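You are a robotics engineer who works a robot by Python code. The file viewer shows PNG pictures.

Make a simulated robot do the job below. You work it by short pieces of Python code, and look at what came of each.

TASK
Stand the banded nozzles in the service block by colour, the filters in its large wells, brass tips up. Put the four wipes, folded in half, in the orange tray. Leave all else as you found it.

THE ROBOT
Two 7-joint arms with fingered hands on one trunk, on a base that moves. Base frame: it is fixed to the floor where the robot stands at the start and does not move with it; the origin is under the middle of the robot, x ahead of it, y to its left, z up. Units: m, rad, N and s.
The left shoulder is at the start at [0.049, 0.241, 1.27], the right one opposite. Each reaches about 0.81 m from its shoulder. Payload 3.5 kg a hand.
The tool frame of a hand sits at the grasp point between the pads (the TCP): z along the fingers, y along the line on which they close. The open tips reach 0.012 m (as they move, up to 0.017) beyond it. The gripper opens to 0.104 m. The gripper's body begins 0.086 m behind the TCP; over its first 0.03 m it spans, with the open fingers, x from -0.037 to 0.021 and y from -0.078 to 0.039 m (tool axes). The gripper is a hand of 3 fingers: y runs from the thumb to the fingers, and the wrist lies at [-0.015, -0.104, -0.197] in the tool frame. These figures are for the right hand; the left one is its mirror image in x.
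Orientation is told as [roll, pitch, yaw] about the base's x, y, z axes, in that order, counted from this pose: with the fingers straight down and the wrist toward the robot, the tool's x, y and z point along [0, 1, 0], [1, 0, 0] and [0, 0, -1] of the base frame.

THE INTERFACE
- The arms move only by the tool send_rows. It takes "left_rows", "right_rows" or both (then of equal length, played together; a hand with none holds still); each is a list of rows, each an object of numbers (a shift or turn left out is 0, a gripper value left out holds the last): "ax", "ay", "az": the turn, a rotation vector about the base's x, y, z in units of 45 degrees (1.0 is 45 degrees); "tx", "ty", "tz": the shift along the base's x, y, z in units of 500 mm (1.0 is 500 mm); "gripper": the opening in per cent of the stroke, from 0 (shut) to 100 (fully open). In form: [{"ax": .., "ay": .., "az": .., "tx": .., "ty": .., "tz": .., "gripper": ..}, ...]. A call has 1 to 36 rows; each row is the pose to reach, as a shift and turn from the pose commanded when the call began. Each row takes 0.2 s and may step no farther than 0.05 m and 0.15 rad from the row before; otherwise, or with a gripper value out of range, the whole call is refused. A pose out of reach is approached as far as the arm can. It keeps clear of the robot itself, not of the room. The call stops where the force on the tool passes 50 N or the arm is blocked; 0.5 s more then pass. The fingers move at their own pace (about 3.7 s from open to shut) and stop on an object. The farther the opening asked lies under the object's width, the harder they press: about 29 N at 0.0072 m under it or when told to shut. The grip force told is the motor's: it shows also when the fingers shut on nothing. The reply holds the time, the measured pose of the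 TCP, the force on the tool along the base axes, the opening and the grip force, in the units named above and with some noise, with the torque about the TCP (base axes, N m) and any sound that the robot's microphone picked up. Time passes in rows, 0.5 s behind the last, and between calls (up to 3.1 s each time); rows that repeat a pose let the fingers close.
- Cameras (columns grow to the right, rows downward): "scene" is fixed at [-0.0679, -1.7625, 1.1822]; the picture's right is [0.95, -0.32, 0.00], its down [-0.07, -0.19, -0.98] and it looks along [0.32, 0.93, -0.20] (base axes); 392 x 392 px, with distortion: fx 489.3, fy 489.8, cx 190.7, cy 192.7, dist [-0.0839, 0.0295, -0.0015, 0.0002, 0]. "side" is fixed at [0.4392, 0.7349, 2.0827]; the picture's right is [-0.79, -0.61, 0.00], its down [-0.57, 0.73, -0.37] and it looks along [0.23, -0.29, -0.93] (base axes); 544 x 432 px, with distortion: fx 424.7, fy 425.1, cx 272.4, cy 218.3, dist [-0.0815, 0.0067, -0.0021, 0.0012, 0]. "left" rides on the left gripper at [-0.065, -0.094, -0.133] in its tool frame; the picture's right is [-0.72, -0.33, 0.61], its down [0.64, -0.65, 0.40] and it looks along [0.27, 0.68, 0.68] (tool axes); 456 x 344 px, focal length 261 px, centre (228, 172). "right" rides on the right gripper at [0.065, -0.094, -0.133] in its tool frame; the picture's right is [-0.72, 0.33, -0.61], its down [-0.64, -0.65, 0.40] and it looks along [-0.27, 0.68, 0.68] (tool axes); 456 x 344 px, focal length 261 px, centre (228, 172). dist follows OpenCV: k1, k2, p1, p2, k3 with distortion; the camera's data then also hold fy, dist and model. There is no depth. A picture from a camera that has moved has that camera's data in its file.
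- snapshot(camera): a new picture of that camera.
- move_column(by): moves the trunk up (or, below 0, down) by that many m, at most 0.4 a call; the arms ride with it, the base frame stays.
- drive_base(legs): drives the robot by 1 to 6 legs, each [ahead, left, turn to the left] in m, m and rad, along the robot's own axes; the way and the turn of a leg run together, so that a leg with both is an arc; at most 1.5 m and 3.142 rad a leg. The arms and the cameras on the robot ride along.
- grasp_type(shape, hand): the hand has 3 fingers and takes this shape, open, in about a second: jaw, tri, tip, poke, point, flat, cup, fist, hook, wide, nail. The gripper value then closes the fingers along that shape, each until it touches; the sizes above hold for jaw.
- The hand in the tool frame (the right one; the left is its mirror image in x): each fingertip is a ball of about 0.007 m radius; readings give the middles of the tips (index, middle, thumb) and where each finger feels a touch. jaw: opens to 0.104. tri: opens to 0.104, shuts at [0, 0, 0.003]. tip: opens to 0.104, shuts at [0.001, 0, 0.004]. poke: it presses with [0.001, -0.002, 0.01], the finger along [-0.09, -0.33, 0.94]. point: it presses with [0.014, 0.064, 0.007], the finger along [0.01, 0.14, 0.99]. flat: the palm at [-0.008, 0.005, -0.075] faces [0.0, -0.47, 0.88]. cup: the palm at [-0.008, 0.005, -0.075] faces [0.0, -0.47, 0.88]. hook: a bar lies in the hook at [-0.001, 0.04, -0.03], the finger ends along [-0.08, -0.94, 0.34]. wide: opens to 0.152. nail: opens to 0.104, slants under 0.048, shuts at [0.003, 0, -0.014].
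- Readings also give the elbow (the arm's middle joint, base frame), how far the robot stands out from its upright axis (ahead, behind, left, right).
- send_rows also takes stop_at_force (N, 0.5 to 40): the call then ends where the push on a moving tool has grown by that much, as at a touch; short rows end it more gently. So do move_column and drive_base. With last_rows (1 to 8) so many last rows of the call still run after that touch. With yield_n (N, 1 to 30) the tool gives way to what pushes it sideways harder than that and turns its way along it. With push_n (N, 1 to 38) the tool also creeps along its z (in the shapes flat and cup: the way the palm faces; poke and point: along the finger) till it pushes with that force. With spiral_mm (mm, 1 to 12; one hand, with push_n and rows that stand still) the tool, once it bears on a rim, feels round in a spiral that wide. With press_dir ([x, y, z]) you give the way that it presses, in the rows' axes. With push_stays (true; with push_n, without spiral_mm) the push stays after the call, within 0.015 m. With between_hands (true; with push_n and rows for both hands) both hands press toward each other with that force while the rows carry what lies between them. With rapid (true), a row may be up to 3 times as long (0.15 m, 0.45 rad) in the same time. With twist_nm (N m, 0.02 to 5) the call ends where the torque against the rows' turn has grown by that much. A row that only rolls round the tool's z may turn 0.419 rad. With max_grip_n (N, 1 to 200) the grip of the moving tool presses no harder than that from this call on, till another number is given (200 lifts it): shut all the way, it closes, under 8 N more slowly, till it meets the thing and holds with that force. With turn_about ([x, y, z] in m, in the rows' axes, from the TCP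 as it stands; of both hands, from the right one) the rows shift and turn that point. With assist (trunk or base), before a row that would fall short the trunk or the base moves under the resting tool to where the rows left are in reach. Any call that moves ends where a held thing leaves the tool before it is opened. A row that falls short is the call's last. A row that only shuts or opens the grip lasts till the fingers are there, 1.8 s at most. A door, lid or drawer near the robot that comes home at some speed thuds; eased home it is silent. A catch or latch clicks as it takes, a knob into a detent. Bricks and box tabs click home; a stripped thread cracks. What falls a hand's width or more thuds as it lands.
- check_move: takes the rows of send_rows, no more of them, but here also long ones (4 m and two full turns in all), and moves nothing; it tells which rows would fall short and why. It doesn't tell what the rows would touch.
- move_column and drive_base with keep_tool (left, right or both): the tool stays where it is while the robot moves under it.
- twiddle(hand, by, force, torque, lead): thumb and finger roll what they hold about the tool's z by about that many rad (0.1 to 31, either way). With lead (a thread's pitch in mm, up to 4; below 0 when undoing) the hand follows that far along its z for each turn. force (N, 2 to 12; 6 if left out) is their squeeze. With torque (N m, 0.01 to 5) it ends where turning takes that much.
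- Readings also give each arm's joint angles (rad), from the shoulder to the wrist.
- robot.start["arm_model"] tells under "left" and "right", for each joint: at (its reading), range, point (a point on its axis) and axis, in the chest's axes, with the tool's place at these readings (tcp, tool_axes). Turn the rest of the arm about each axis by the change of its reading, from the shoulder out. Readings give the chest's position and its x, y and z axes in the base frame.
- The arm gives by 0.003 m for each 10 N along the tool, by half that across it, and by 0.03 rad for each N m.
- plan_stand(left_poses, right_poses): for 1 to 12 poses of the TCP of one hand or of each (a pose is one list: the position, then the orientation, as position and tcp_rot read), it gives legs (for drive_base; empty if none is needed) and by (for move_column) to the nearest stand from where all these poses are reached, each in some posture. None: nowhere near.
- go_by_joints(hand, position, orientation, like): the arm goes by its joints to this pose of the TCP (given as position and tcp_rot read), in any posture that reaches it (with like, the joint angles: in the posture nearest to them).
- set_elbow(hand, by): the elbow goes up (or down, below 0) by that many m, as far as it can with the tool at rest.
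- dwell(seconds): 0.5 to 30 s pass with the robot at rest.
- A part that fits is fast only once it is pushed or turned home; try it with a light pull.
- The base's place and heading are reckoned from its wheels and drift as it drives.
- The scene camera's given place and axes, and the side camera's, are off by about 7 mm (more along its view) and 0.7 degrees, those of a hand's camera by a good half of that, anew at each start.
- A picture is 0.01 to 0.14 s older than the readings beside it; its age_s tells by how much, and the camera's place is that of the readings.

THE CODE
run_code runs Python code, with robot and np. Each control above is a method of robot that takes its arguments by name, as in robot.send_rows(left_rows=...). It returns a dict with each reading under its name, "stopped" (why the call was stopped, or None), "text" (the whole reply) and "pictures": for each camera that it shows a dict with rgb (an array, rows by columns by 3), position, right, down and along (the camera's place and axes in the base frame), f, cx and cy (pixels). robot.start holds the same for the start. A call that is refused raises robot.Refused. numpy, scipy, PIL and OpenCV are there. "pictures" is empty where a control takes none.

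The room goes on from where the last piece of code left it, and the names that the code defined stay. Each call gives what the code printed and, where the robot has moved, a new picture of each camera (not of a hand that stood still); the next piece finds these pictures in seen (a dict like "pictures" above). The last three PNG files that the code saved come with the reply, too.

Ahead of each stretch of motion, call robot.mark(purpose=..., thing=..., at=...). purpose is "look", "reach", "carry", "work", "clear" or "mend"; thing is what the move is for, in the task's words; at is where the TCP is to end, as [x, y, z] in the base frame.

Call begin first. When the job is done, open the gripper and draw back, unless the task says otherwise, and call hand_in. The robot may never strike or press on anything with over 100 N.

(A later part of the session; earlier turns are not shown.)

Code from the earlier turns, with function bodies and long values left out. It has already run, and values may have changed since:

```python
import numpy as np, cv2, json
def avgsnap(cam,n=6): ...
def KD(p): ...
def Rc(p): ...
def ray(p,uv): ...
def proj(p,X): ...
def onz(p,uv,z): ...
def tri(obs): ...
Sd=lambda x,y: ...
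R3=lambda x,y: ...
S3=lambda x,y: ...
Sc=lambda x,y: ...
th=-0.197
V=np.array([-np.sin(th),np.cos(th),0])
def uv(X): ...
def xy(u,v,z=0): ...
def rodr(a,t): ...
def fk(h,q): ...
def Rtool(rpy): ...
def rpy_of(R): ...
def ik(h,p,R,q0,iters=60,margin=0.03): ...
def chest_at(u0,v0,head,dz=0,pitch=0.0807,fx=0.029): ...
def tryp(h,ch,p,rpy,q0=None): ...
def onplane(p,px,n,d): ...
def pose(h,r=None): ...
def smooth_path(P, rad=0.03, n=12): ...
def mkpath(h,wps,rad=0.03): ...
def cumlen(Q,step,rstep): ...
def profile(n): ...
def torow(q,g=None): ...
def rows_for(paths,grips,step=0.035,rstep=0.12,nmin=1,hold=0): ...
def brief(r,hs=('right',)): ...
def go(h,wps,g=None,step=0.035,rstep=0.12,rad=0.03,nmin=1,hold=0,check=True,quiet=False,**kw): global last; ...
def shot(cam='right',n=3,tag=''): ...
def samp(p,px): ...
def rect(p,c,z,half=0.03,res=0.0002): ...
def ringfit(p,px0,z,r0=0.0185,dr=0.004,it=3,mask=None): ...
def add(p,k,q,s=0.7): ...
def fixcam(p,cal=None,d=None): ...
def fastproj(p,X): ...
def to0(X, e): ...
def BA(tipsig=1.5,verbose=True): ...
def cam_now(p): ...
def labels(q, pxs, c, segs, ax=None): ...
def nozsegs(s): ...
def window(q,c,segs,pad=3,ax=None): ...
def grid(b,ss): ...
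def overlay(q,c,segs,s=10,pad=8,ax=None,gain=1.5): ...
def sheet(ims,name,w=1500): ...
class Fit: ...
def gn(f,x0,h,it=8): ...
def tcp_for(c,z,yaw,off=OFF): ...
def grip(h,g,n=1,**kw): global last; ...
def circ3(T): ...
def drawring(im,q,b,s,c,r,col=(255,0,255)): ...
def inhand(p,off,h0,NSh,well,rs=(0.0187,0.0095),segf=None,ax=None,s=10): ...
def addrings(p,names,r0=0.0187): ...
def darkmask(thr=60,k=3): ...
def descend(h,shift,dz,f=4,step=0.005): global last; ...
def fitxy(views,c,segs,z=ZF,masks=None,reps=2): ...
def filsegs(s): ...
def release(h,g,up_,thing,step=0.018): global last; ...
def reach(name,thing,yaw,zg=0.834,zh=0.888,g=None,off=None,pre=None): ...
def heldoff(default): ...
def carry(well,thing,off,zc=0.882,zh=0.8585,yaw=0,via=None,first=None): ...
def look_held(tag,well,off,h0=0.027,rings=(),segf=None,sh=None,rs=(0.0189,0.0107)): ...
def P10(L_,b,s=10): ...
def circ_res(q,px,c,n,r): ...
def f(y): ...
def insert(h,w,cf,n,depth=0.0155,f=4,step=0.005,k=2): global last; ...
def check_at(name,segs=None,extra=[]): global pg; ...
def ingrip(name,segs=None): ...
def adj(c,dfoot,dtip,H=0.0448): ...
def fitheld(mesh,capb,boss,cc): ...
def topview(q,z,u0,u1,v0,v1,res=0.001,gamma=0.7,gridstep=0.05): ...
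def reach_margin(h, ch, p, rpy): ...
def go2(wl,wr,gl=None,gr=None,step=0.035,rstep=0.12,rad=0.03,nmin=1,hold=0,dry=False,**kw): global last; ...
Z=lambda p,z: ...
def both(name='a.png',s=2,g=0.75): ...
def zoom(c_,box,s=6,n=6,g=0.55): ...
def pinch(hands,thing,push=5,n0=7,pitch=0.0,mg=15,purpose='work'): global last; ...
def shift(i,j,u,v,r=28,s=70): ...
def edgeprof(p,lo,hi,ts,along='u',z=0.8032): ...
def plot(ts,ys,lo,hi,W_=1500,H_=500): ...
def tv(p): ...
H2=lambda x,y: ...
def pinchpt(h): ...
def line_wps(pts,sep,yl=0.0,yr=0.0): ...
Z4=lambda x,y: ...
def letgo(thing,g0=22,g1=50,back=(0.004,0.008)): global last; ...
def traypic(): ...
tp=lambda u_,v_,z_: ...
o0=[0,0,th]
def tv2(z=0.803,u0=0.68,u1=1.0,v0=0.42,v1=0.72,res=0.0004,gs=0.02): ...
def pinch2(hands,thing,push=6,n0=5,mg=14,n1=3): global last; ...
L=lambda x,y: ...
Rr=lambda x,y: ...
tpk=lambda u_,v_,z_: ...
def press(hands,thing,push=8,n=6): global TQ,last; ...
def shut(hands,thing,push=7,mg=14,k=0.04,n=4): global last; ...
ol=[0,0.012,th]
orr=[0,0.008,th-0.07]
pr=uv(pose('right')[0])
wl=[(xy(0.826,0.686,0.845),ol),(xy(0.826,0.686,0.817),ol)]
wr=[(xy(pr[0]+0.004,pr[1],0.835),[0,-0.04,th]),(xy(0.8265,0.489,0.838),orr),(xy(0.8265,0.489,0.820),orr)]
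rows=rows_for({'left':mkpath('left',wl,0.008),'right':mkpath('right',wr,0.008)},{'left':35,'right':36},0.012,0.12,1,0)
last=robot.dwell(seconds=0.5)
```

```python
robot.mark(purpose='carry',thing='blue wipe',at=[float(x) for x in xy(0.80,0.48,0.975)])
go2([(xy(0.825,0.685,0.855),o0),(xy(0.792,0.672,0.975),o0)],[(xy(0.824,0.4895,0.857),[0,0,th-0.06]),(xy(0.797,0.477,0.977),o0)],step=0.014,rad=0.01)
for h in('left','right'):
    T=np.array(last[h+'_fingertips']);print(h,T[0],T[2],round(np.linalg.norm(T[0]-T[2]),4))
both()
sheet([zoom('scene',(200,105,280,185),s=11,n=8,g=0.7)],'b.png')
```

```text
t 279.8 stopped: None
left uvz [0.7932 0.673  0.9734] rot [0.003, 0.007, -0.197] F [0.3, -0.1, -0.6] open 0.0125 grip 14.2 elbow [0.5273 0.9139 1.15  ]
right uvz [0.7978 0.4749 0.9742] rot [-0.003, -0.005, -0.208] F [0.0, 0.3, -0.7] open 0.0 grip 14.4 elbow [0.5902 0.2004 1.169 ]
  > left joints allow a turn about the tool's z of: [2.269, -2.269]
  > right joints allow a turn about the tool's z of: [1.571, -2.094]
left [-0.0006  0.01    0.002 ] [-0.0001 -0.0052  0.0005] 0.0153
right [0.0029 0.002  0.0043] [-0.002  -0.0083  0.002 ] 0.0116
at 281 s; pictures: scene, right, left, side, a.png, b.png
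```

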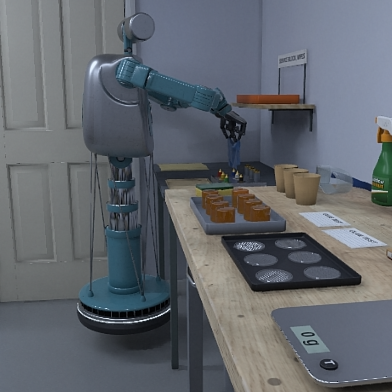

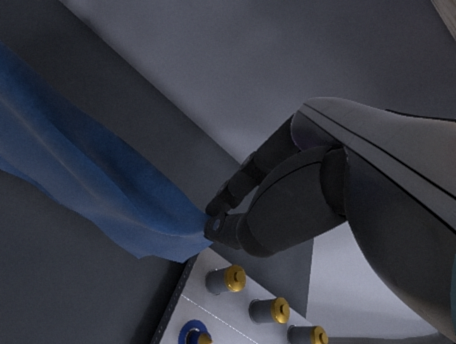

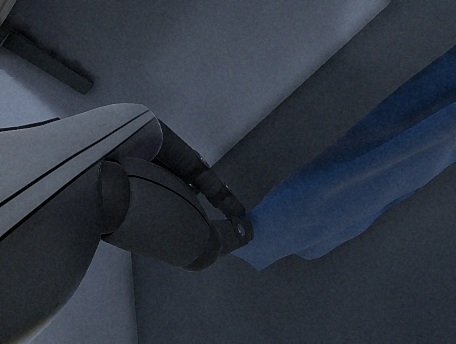

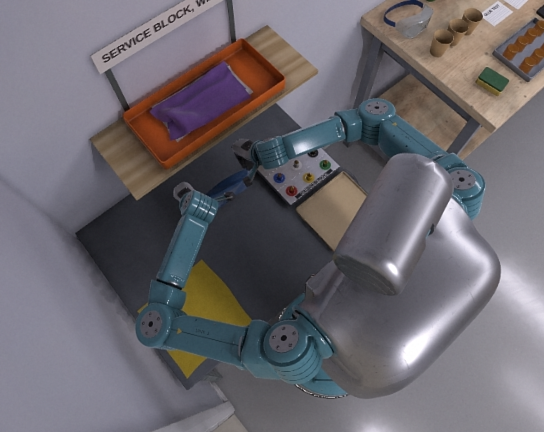

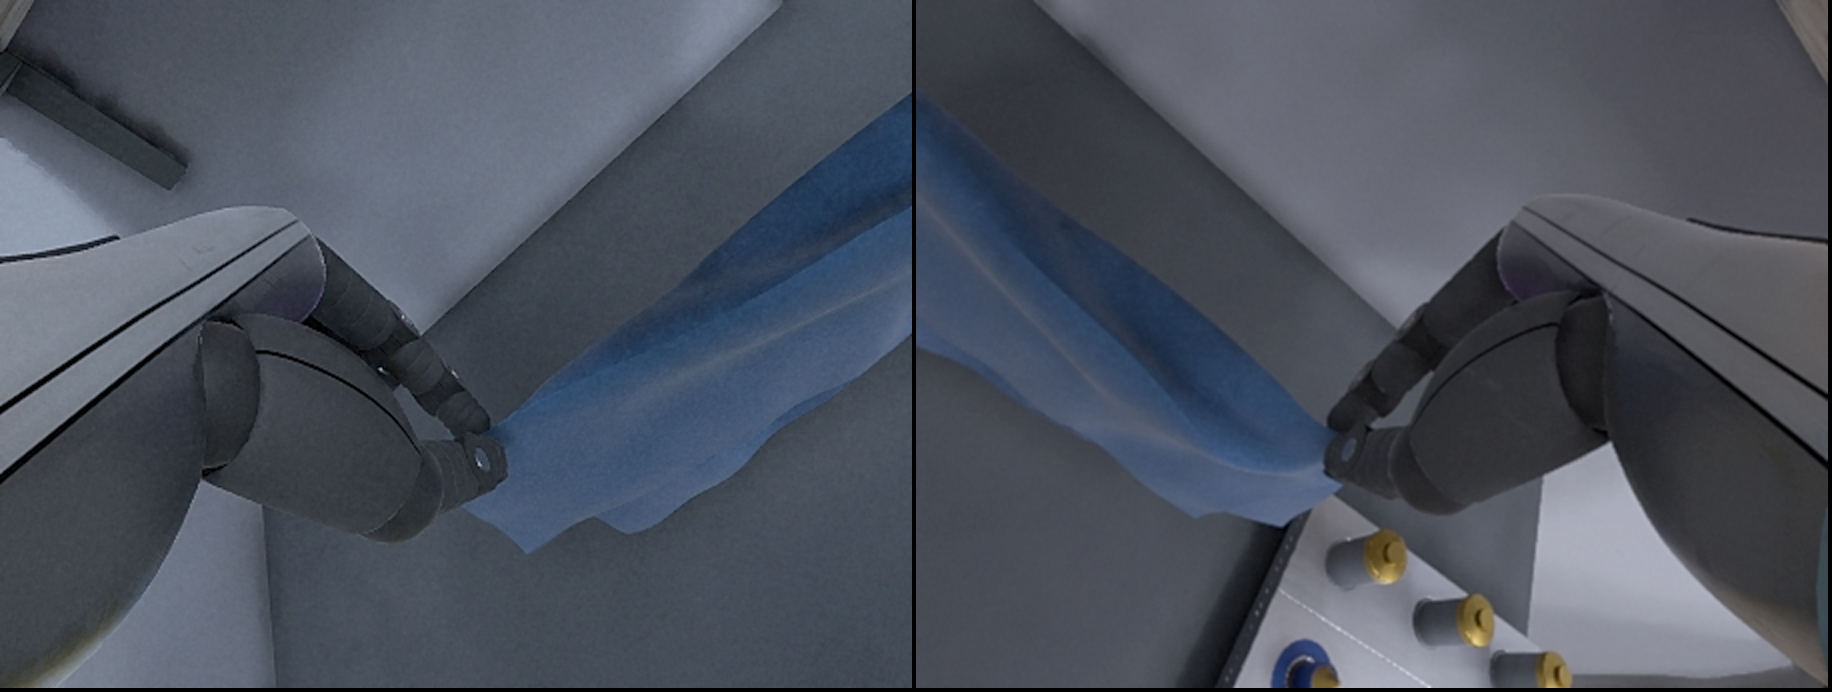

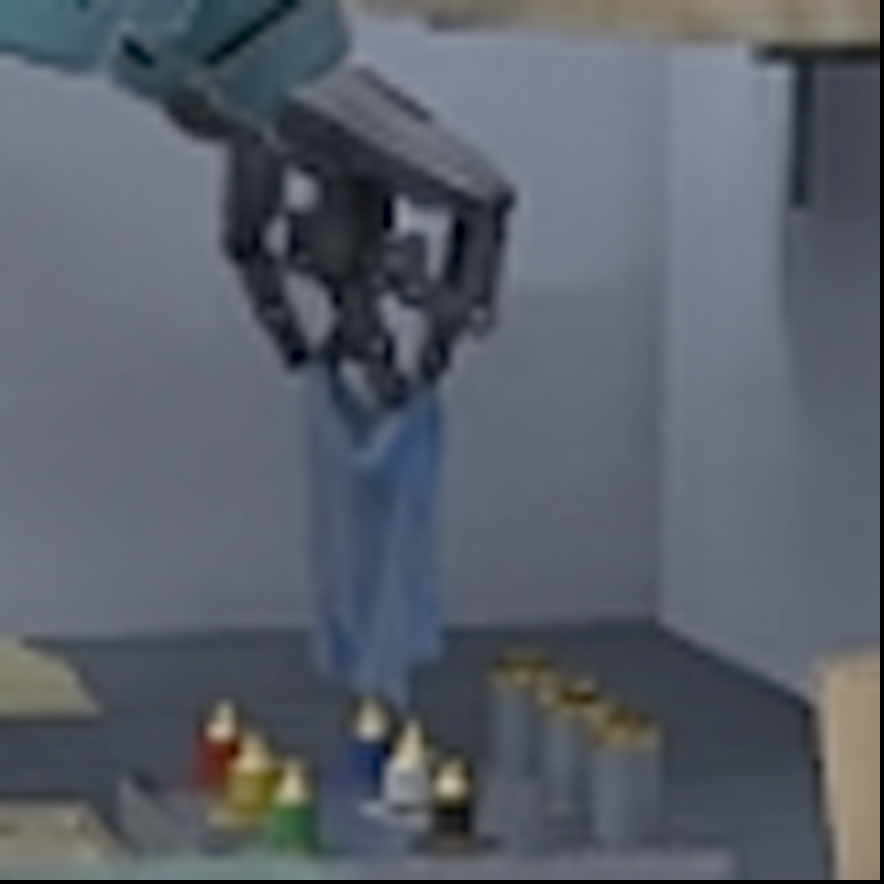

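```python
a=seen['right']['rgb'].astype(float); b=robot.snapshot(camera='right')['pictures']['right']['rgb'].astype(float)
d=np.abs(cv2.GaussianBlur(a,(0,0),2)-cv2.GaussianBlur(b,(0,0),2))[60:260,0:205].mean(); print('diff',d)
if d<4:
    PP={h:pinchpt(h) for h in('left','right')}
    sep=0.208
    wl,wr=line_wps([(0.735,0.55,1.07,-0.15),(0.745,0.50,1.33,-0.45),(0.872,0.493,1.33,-0.45)],sep)
    robot.mark(purpose='carry',thing='blue wipe',at=[float(x) for x in wr[-1][0]])
    go2(wl,wr,step=0.03,rad=0.055)
    for h in('left','right'):
        T=np.array(last[h+'_fingertips']);print(h,T[0],T[2],round(np.linalg.norm(T[0]-T[2]),4))
both()
sheet([zoom('scene',(205,30,305,125),s=9,n=6,g=0.8)],'b.png')
```

```text
diff 1.6864476413052822
t 288.1 stopped: None
left uvz [0.8697 0.597  1.3293] rot [-0.002, -0.454, -0.201] F [2.0, 1.1, 0.3] open 0.0122 grip 13.7 elbow [0.5855 0.8419 1.339 ]
right uvz [0.8733 0.3889 1.3343] rot [-0.003, -0.449, -0.19] F [-0.9, 1.0, -0.8] open 0.0 grip 13.9 elbow [0.5839 0.1502 1.3389]
  > left joints allow a turn about the tool's z of: [1.745, -1.571]
  > right joints allow a turn about the tool's z of: [1.745, -1.745]
left [-0.0006  0.01    0.002 ] [-0.0001 -0.0033  0.0008] 0.0134
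right [0.0034 0.0014 0.0032] [-0.0025 -0.0089  0.0022] 0.0119
at 289 s; pictures: scene, right, left, side, a.png, b.png
```

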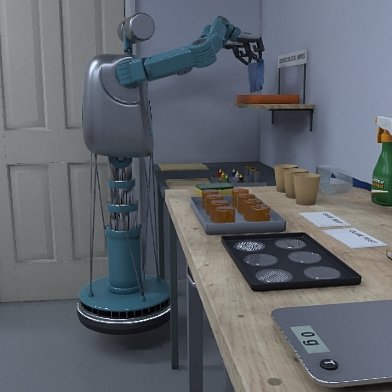

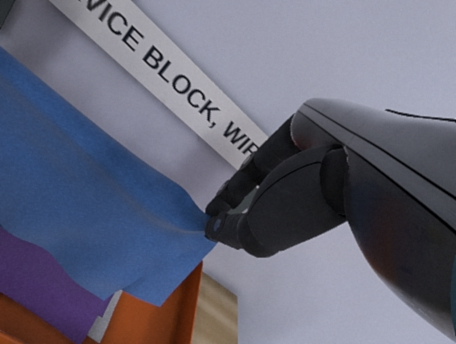

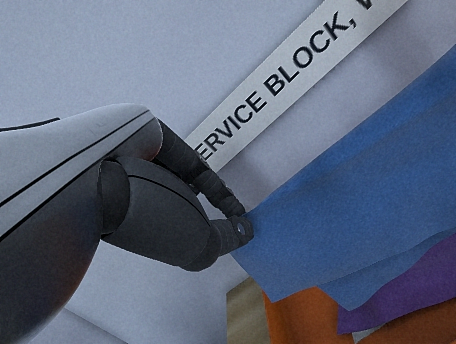

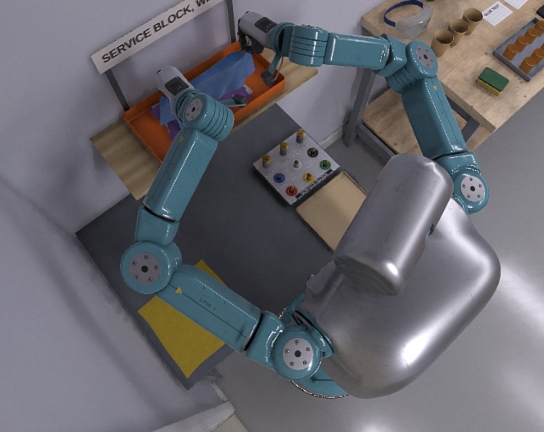

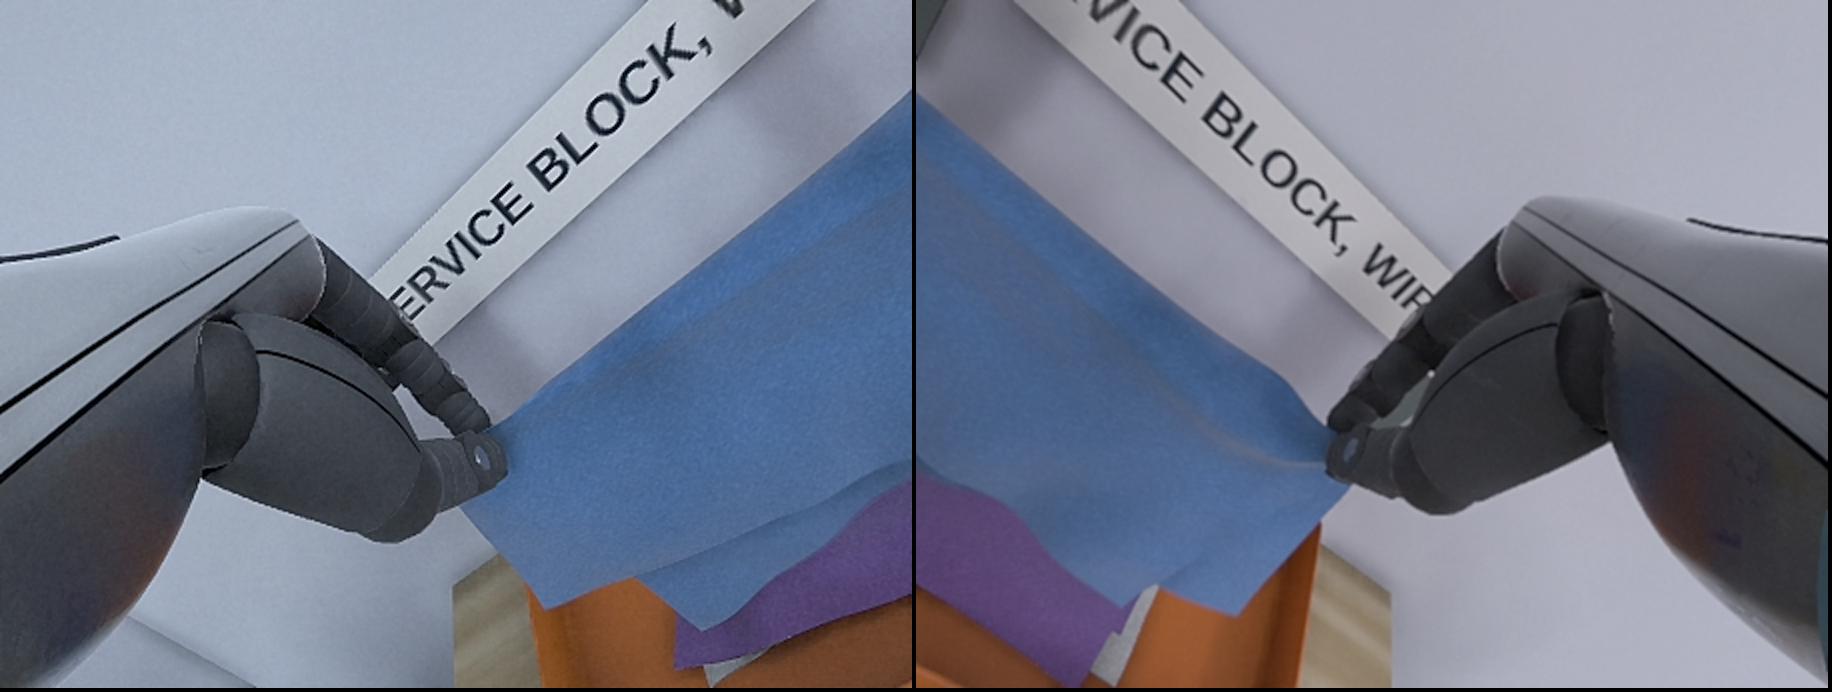

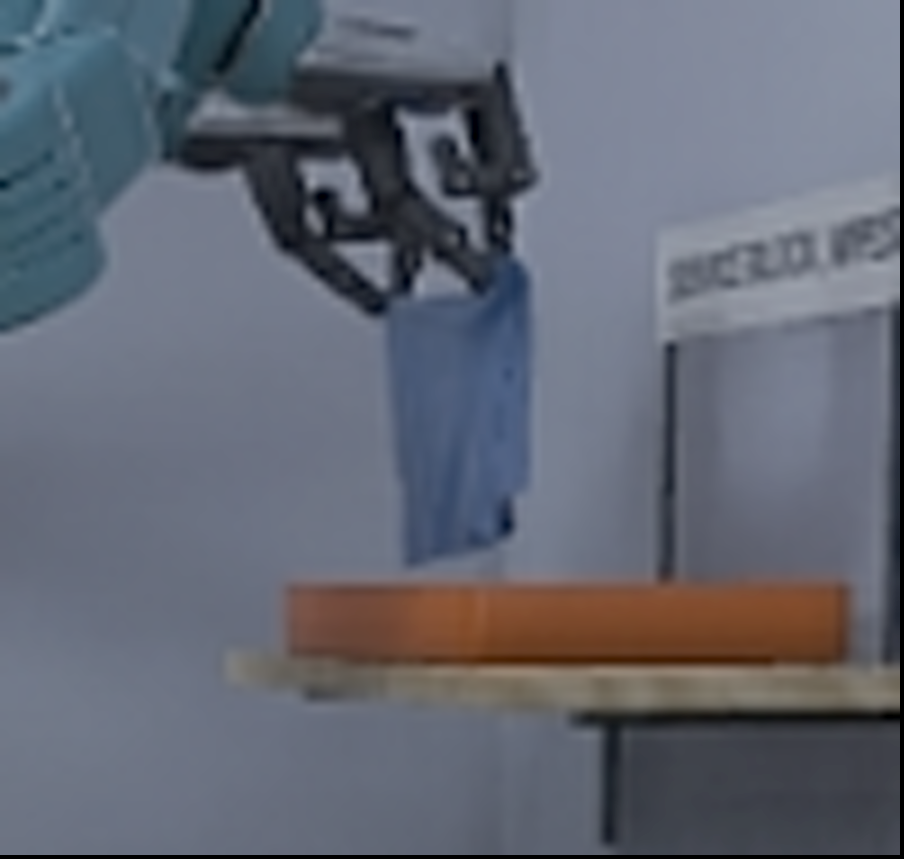

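```python
PP={h:pinchpt(h) for h in('left','right')}
sep=0.21
wl,wr=line_wps([(0.868,0.493,1.294,-0.42),(0.890,0.493,1.270,-0.40),(0.870,0.493,1.258,-0.39)],sep)
robot.mark(purpose='carry',thing='blue wipe',at=[float(x) for x in wr[-1][0]])
go2(wl,wr,step=0.011,rad=0.008)
for h in('left','right'):
    T=np.array(last[h+'_fingertips']);print(h,T[0],T[2],round(np.linalg.norm(T[0]-T[2]),4))
both()
sheet([zoom('scene',(205,30,305,125),s=9,n=6,g=0.8)],'b.png')
```

```text
t 291.4 stopped: None
left uvz [0.8662 0.5989 1.2582] rot [0.005, -0.391, -0.199] F [2.6, -0.1, 0.2] open 0.0122 grip 13.8 elbow [0.5885 0.8527 1.302 ]
right uvz [0.8723 0.3873 1.2616] rot [-0.002, -0.389, -0.199] F [-0.1, 1.4, -0.1] open 0.0 grip 13.9 elbow [0.5861 0.1394 1.302 ]
  > left joints allow a turn about the tool's z of: [2.094, -1.745]
  > right joints allow a turn about the tool's z of: [1.745, -2.094]
left [-0.0006  0.01    0.002 ] [-0.0001 -0.0033  0.0008] 0.0134
right [0.0034 0.0014 0.0032] [-0.0025 -0.0089  0.0022] 0.0119
at 292 s; pictures: scene, right, left, side, a.png, b.png
```

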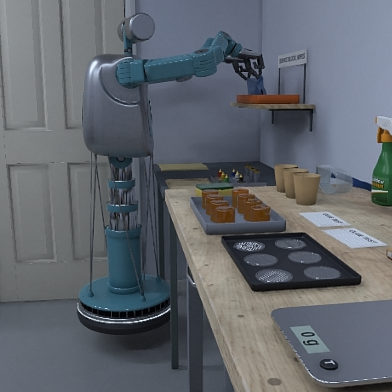

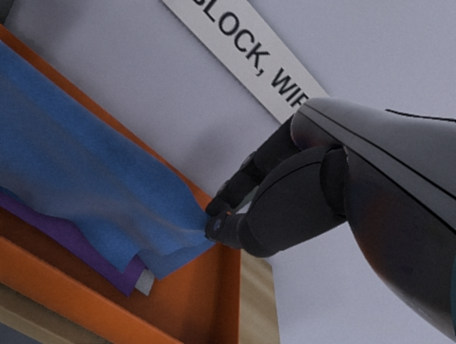

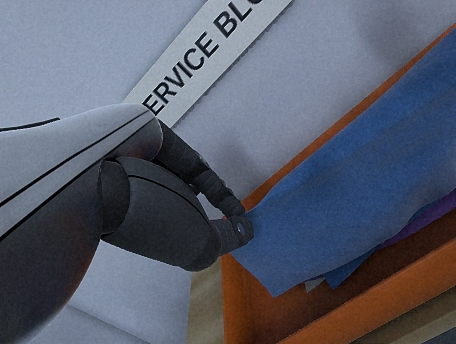

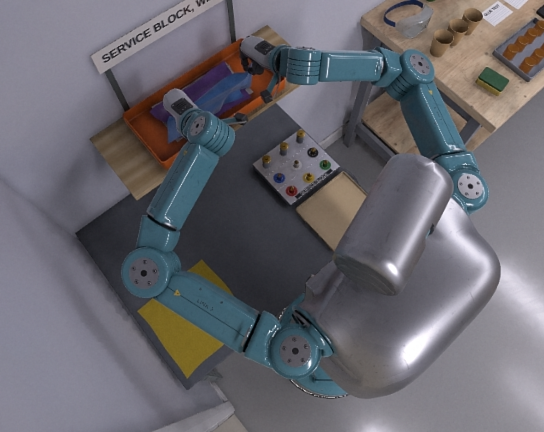

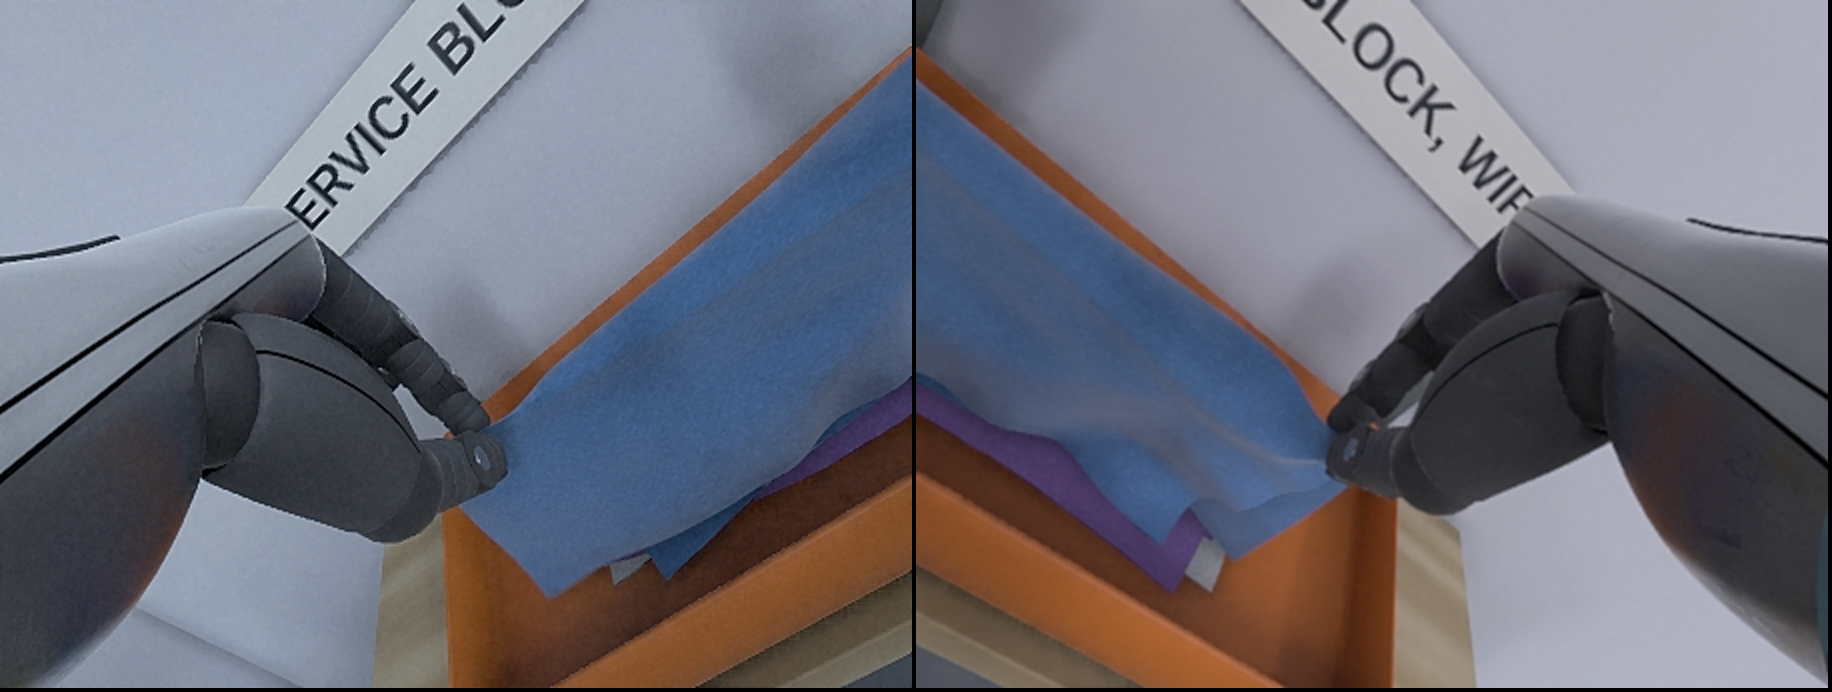

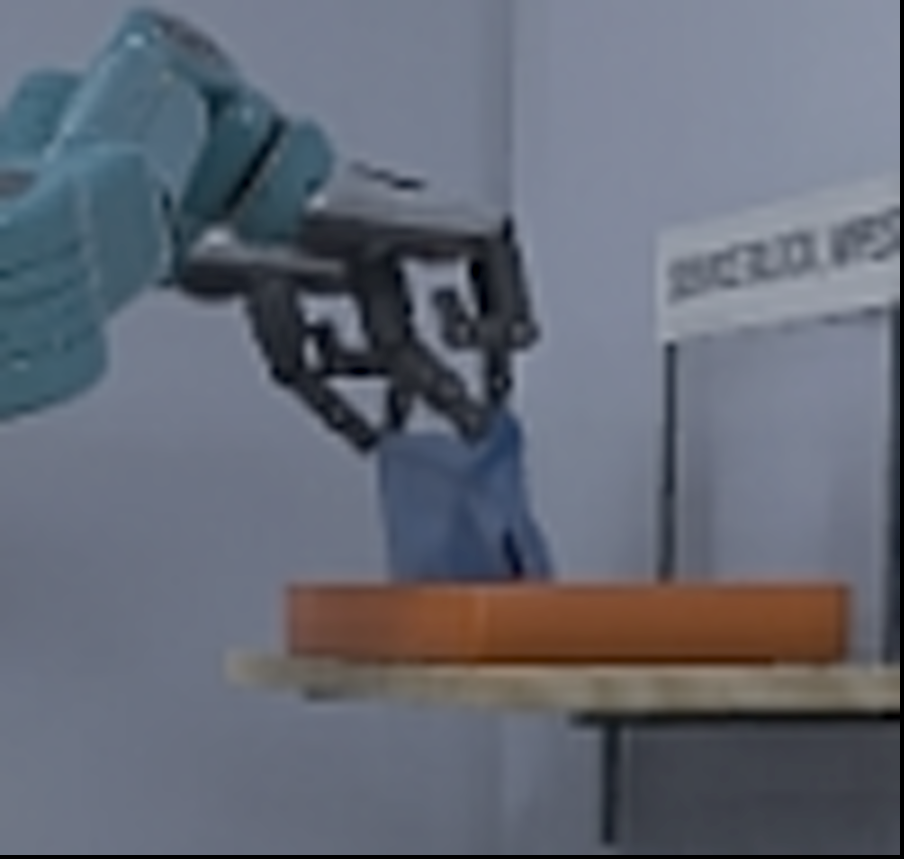

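```python
ims=[]
for h in ['left','right']:
    p=shot(h,3); p['ep']=1; p['cam']=h
    globals()['q_'+h]=cam_now(p)
for nm,q,px in [('L bottom',q_left,(668/2,580/2)),('L top',q_left,(552/2,598/2)),('L white',q_left,(615/2,582/2)),('R c1',q_right,((1162-916)/2,543/2)),('R c2',q_right,((1232-916)/2,560/2)),('R purple',q_right,((1172-916)/2,590/2)),('R white',q_right,((1212-916)/2,590/2))]:
    print(nm,[np.round(uv(onz(q,np.array(px),z)),3) for z in (1.148,1.158,1.17)])
sheet([zoom('left',(215,170,456,320),s=4,n=4,g=0.6),zoom('right',(0,170,230,320),s=4,n=4,g=0.6)],'a.png',2000)
s_=avgsnap('side',4); s_['cam']='side'; s_['ep']=0
sheet([topview(cam_now(s_),1.152,0.8,1.06,0.26,0.72,0.0004,gamma=0.8)],'b.png')
```

```text
L bottom [array([0.871, 0.594, 1.148]), array([0.864, 0.591, 1.158]), array([0.856, 0.587, 1.17 ])]
L top [array([0.894, 0.648, 1.148]), array([0.886, 0.643, 1.158]), array([0.876, 0.636, 1.17 ])]
L white [array([0.883, 0.616, 1.148]), array([0.876, 0.612, 1.158]), array([0.866, 0.607, 1.17 ])]
R c1 [array([0.886, 0.398, 1.148]), array([0.878, 0.4  , 1.158]), array([0.868, 0.403, 1.17 ])]
R c2 [array([0.898, 0.364, 1.148]), array([0.889, 0.369, 1.158]), array([0.879, 0.374, 1.17 ])]
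R purple [array([0.87 , 0.385, 1.148]), array([0.863, 0.388, 1.158]), array([0.854, 0.392, 1.17 ])]
R white [array([0.879, 0.368, 1.148]), array([0.872, 0.372, 1.158]), array([0.863, 0.377, 1.17 ])]
at 293 s; pictures: a.png, b.png
```

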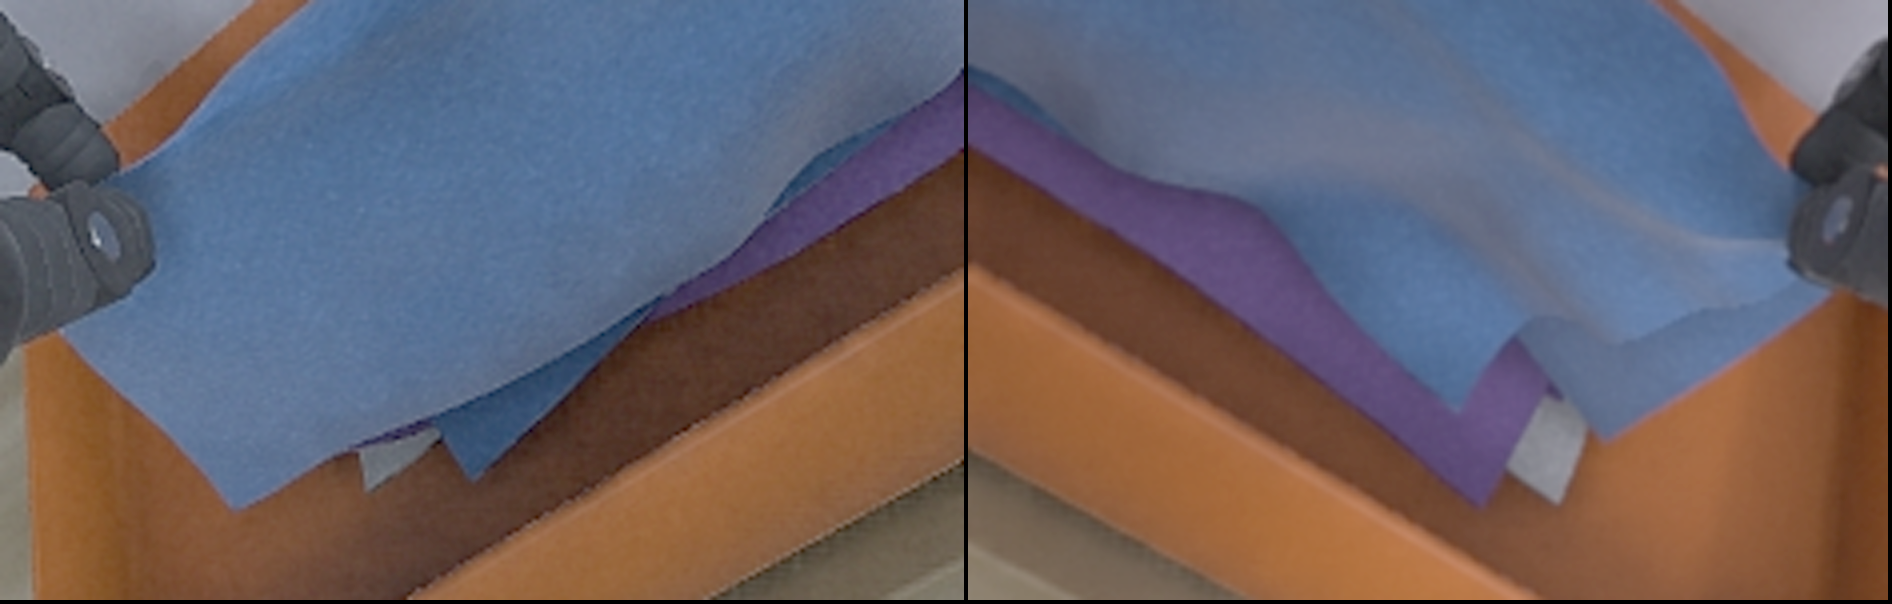

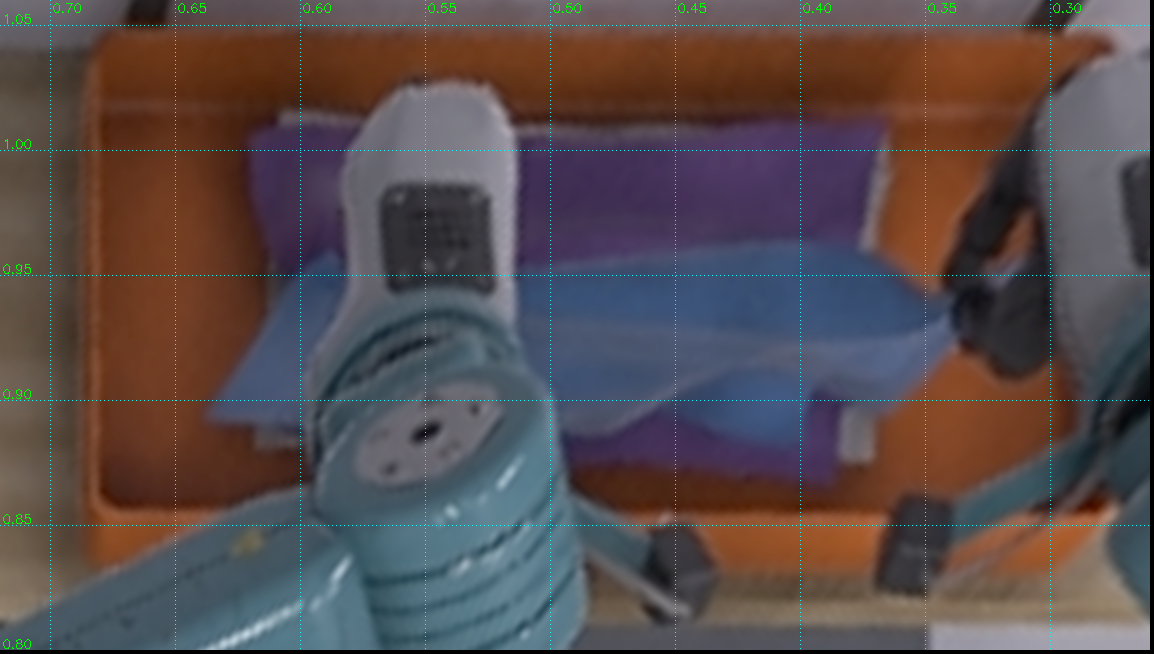

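```python
def hw(h,pts):
    out=[]
    for u_,v_,z_,pit in pts:
        R=rodr(V,pit)@Rtool([0,0,th]); out.append((xy(u_,v_,z_)-R@PP[h],R))
    return out
wl=hw('left',[(0.873,0.595,1.249,-0.38),(0.925,0.593,1.213,-0.35),(0.979,0.593,1.182,-0.3)])
wr=hw('right',[(0.885,0.384,1.252,-0.38),(0.94,0.378,1.216,-0.35),(0.998,0.375,1.177,-0.3)])
robot.mark(purpose='carry',thing='blue wipe',at=[float(x) for x in wr[-1][0]])
go2(wl,wr,step=0.014,rad=0.012)
both('c.png')
letgo('blue wipe')
traypic()
```

```text
t 295.7 stopped: None
left uvz [0.9752 0.5922 1.1825] rot [0.0, -0.3, -0.199] F [0.9, -0.8, 0.2] open 0.0122 grip 14.3 elbow [0.6077 0.7821 1.277 ]
right uvz [1.0011 0.3752 1.1807] rot [0.002, -0.302, -0.194] F [-0.5, 2.7, -0.4] open 0.0 grip 14.5 elbow [0.6108 0.2147 1.277 ]
  > left joints allow a turn about the tool's z of: [0.873, -0.698]
  > right joints allow a turn about the tool's z of: [0.698, -0.698]
t 298.9 stopped: None
left uvz [0.7652 0.5929 1.2524] rot [0.0, -0.304, -0.195] F [2.2, 1.0, 0.5] open 0.0508 grip 0.0 elbow [0.5803 0.8684 1.31  ]
right uvz [0.791  0.3745 1.2508] rot [0.0, -0.305, -0.195] F [0.0, 0.4, -0.5] open 0.0505 grip 0.1 elbow [0.57   0.1076 1.302 ]
  > left joints allow a turn about the tool's z of: [3.665, -2.269]
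  > right joints allow a turn about the tool's z of: [2.443, -3.491]
at 299 s; pictures: scene, right, left, side, c.png, a.png, b.png
```

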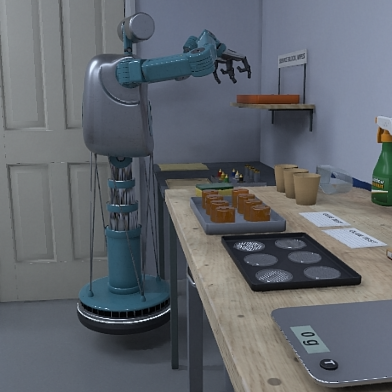

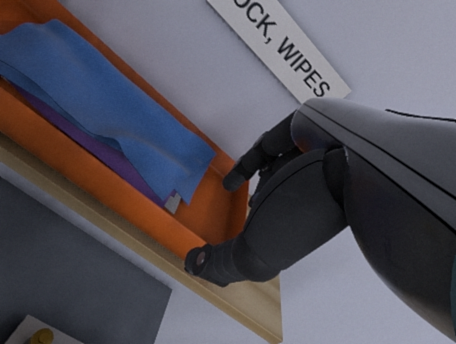

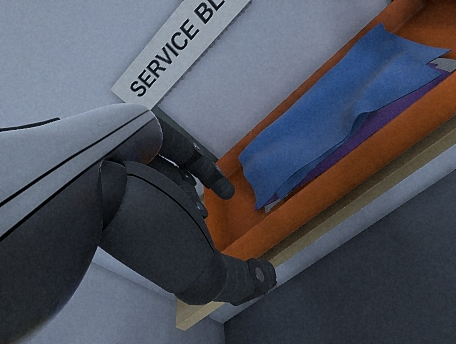

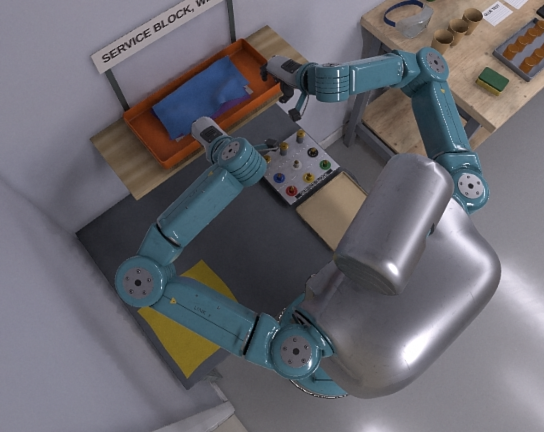

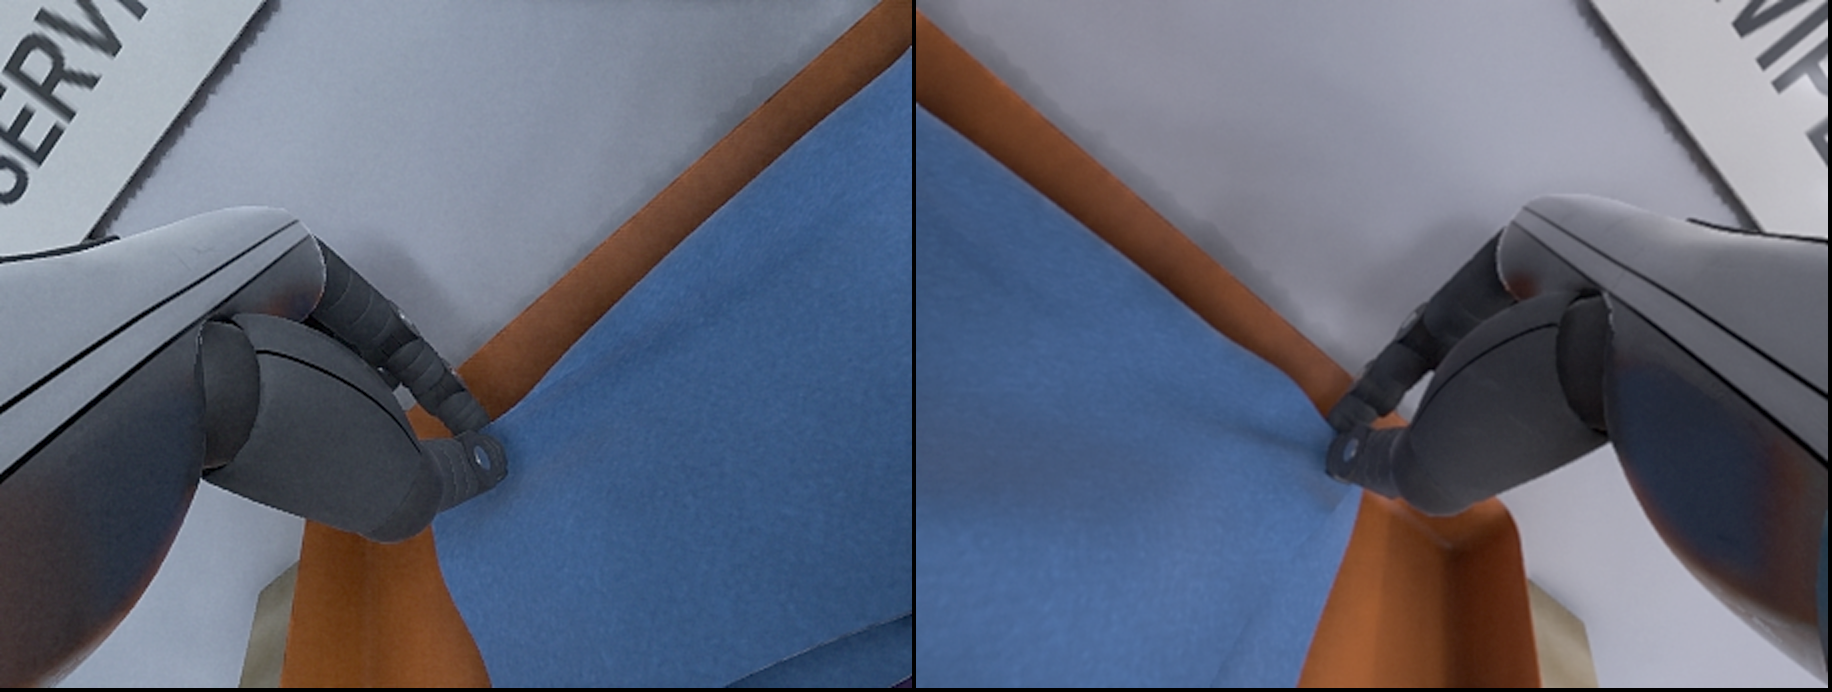

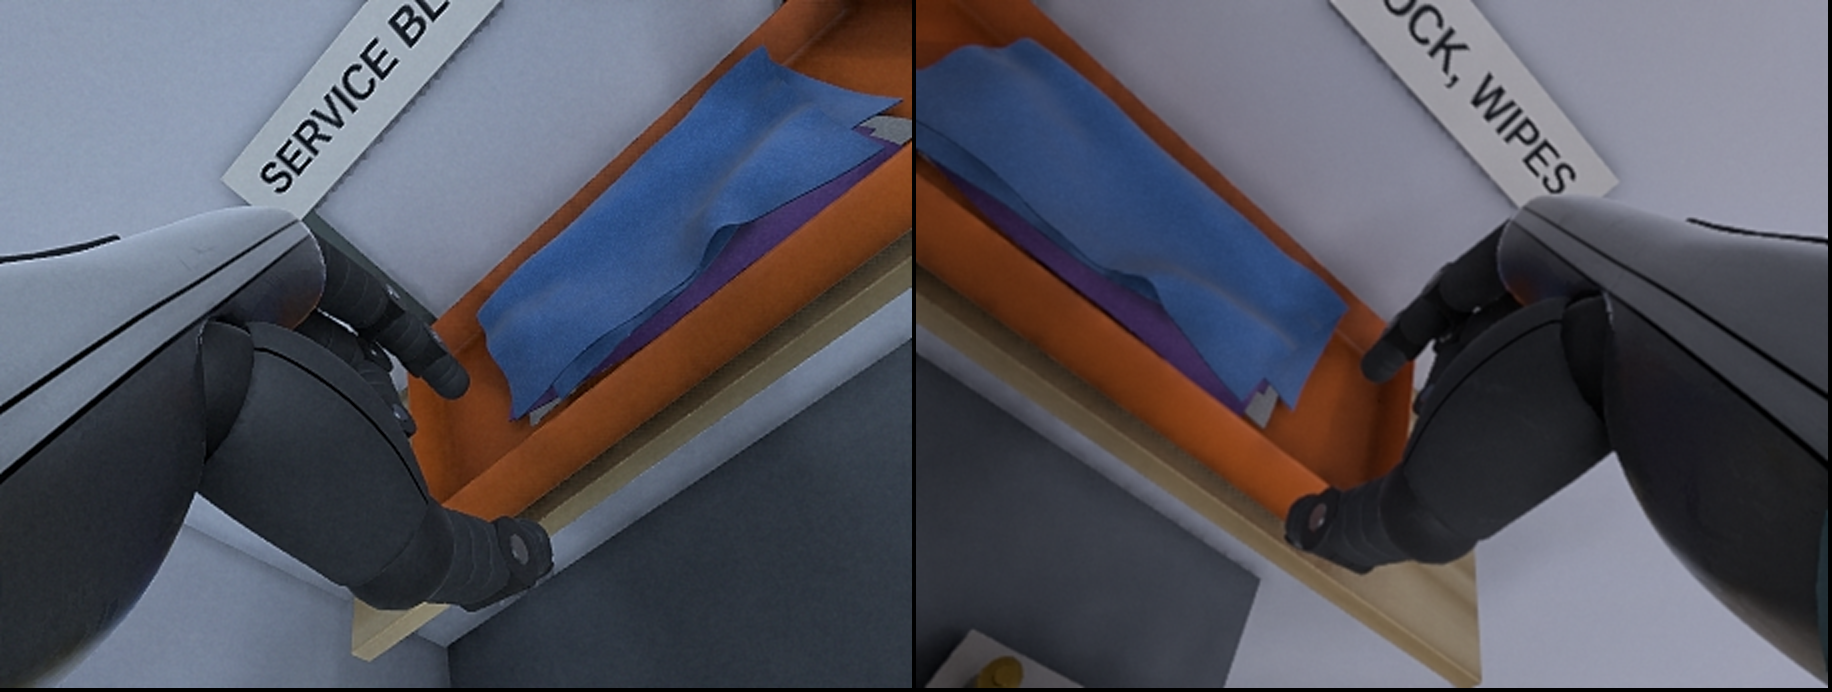

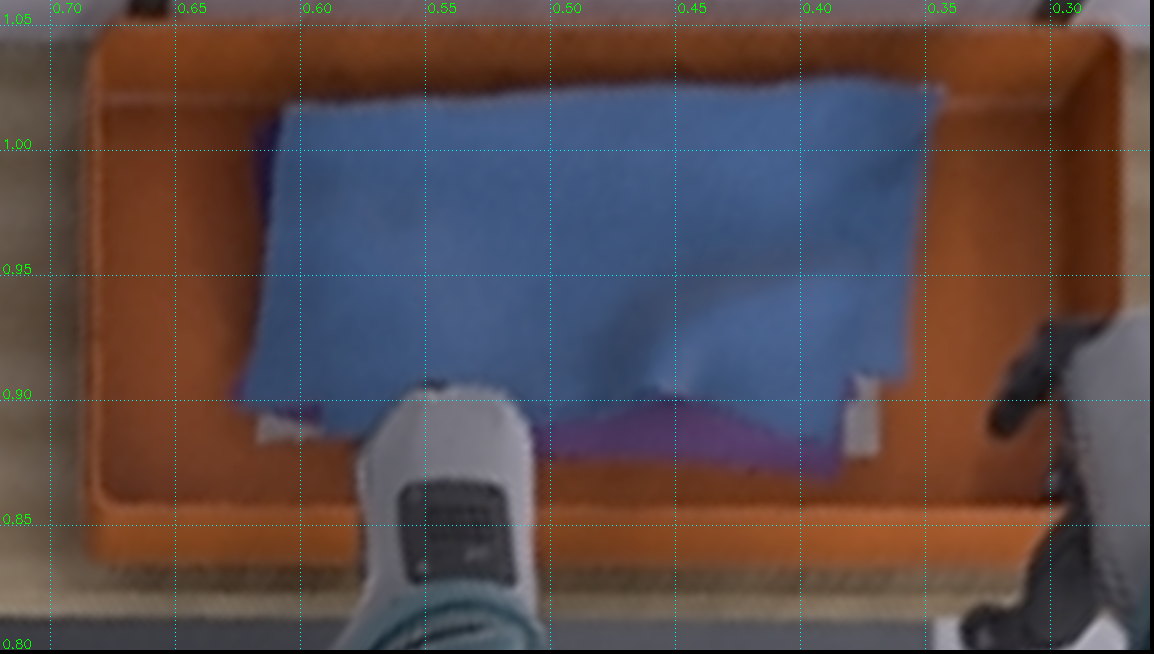

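```python
ims=[]
for h in ['left','right']:
    p=shot(h,6); p['ep']=1; p['cam']=h
    globals()['q_'+h]=cam_now(p)
    ims.append(topview(cam_now(p),1.155,0.84,1.08,0.33,0.67,res=0.0004,gamma=0.6,gridstep=0.02))
sheet(ims,'b.png',1800)
sheet([zoom('left',(235,130,345,225),s=8,n=8,g=0.6),zoom('right',(110,130,225,225),s=8,n=8,g=0.6)],'a.png',2000)
```

```text
at 299 s; pictures: b.png, a.png
```

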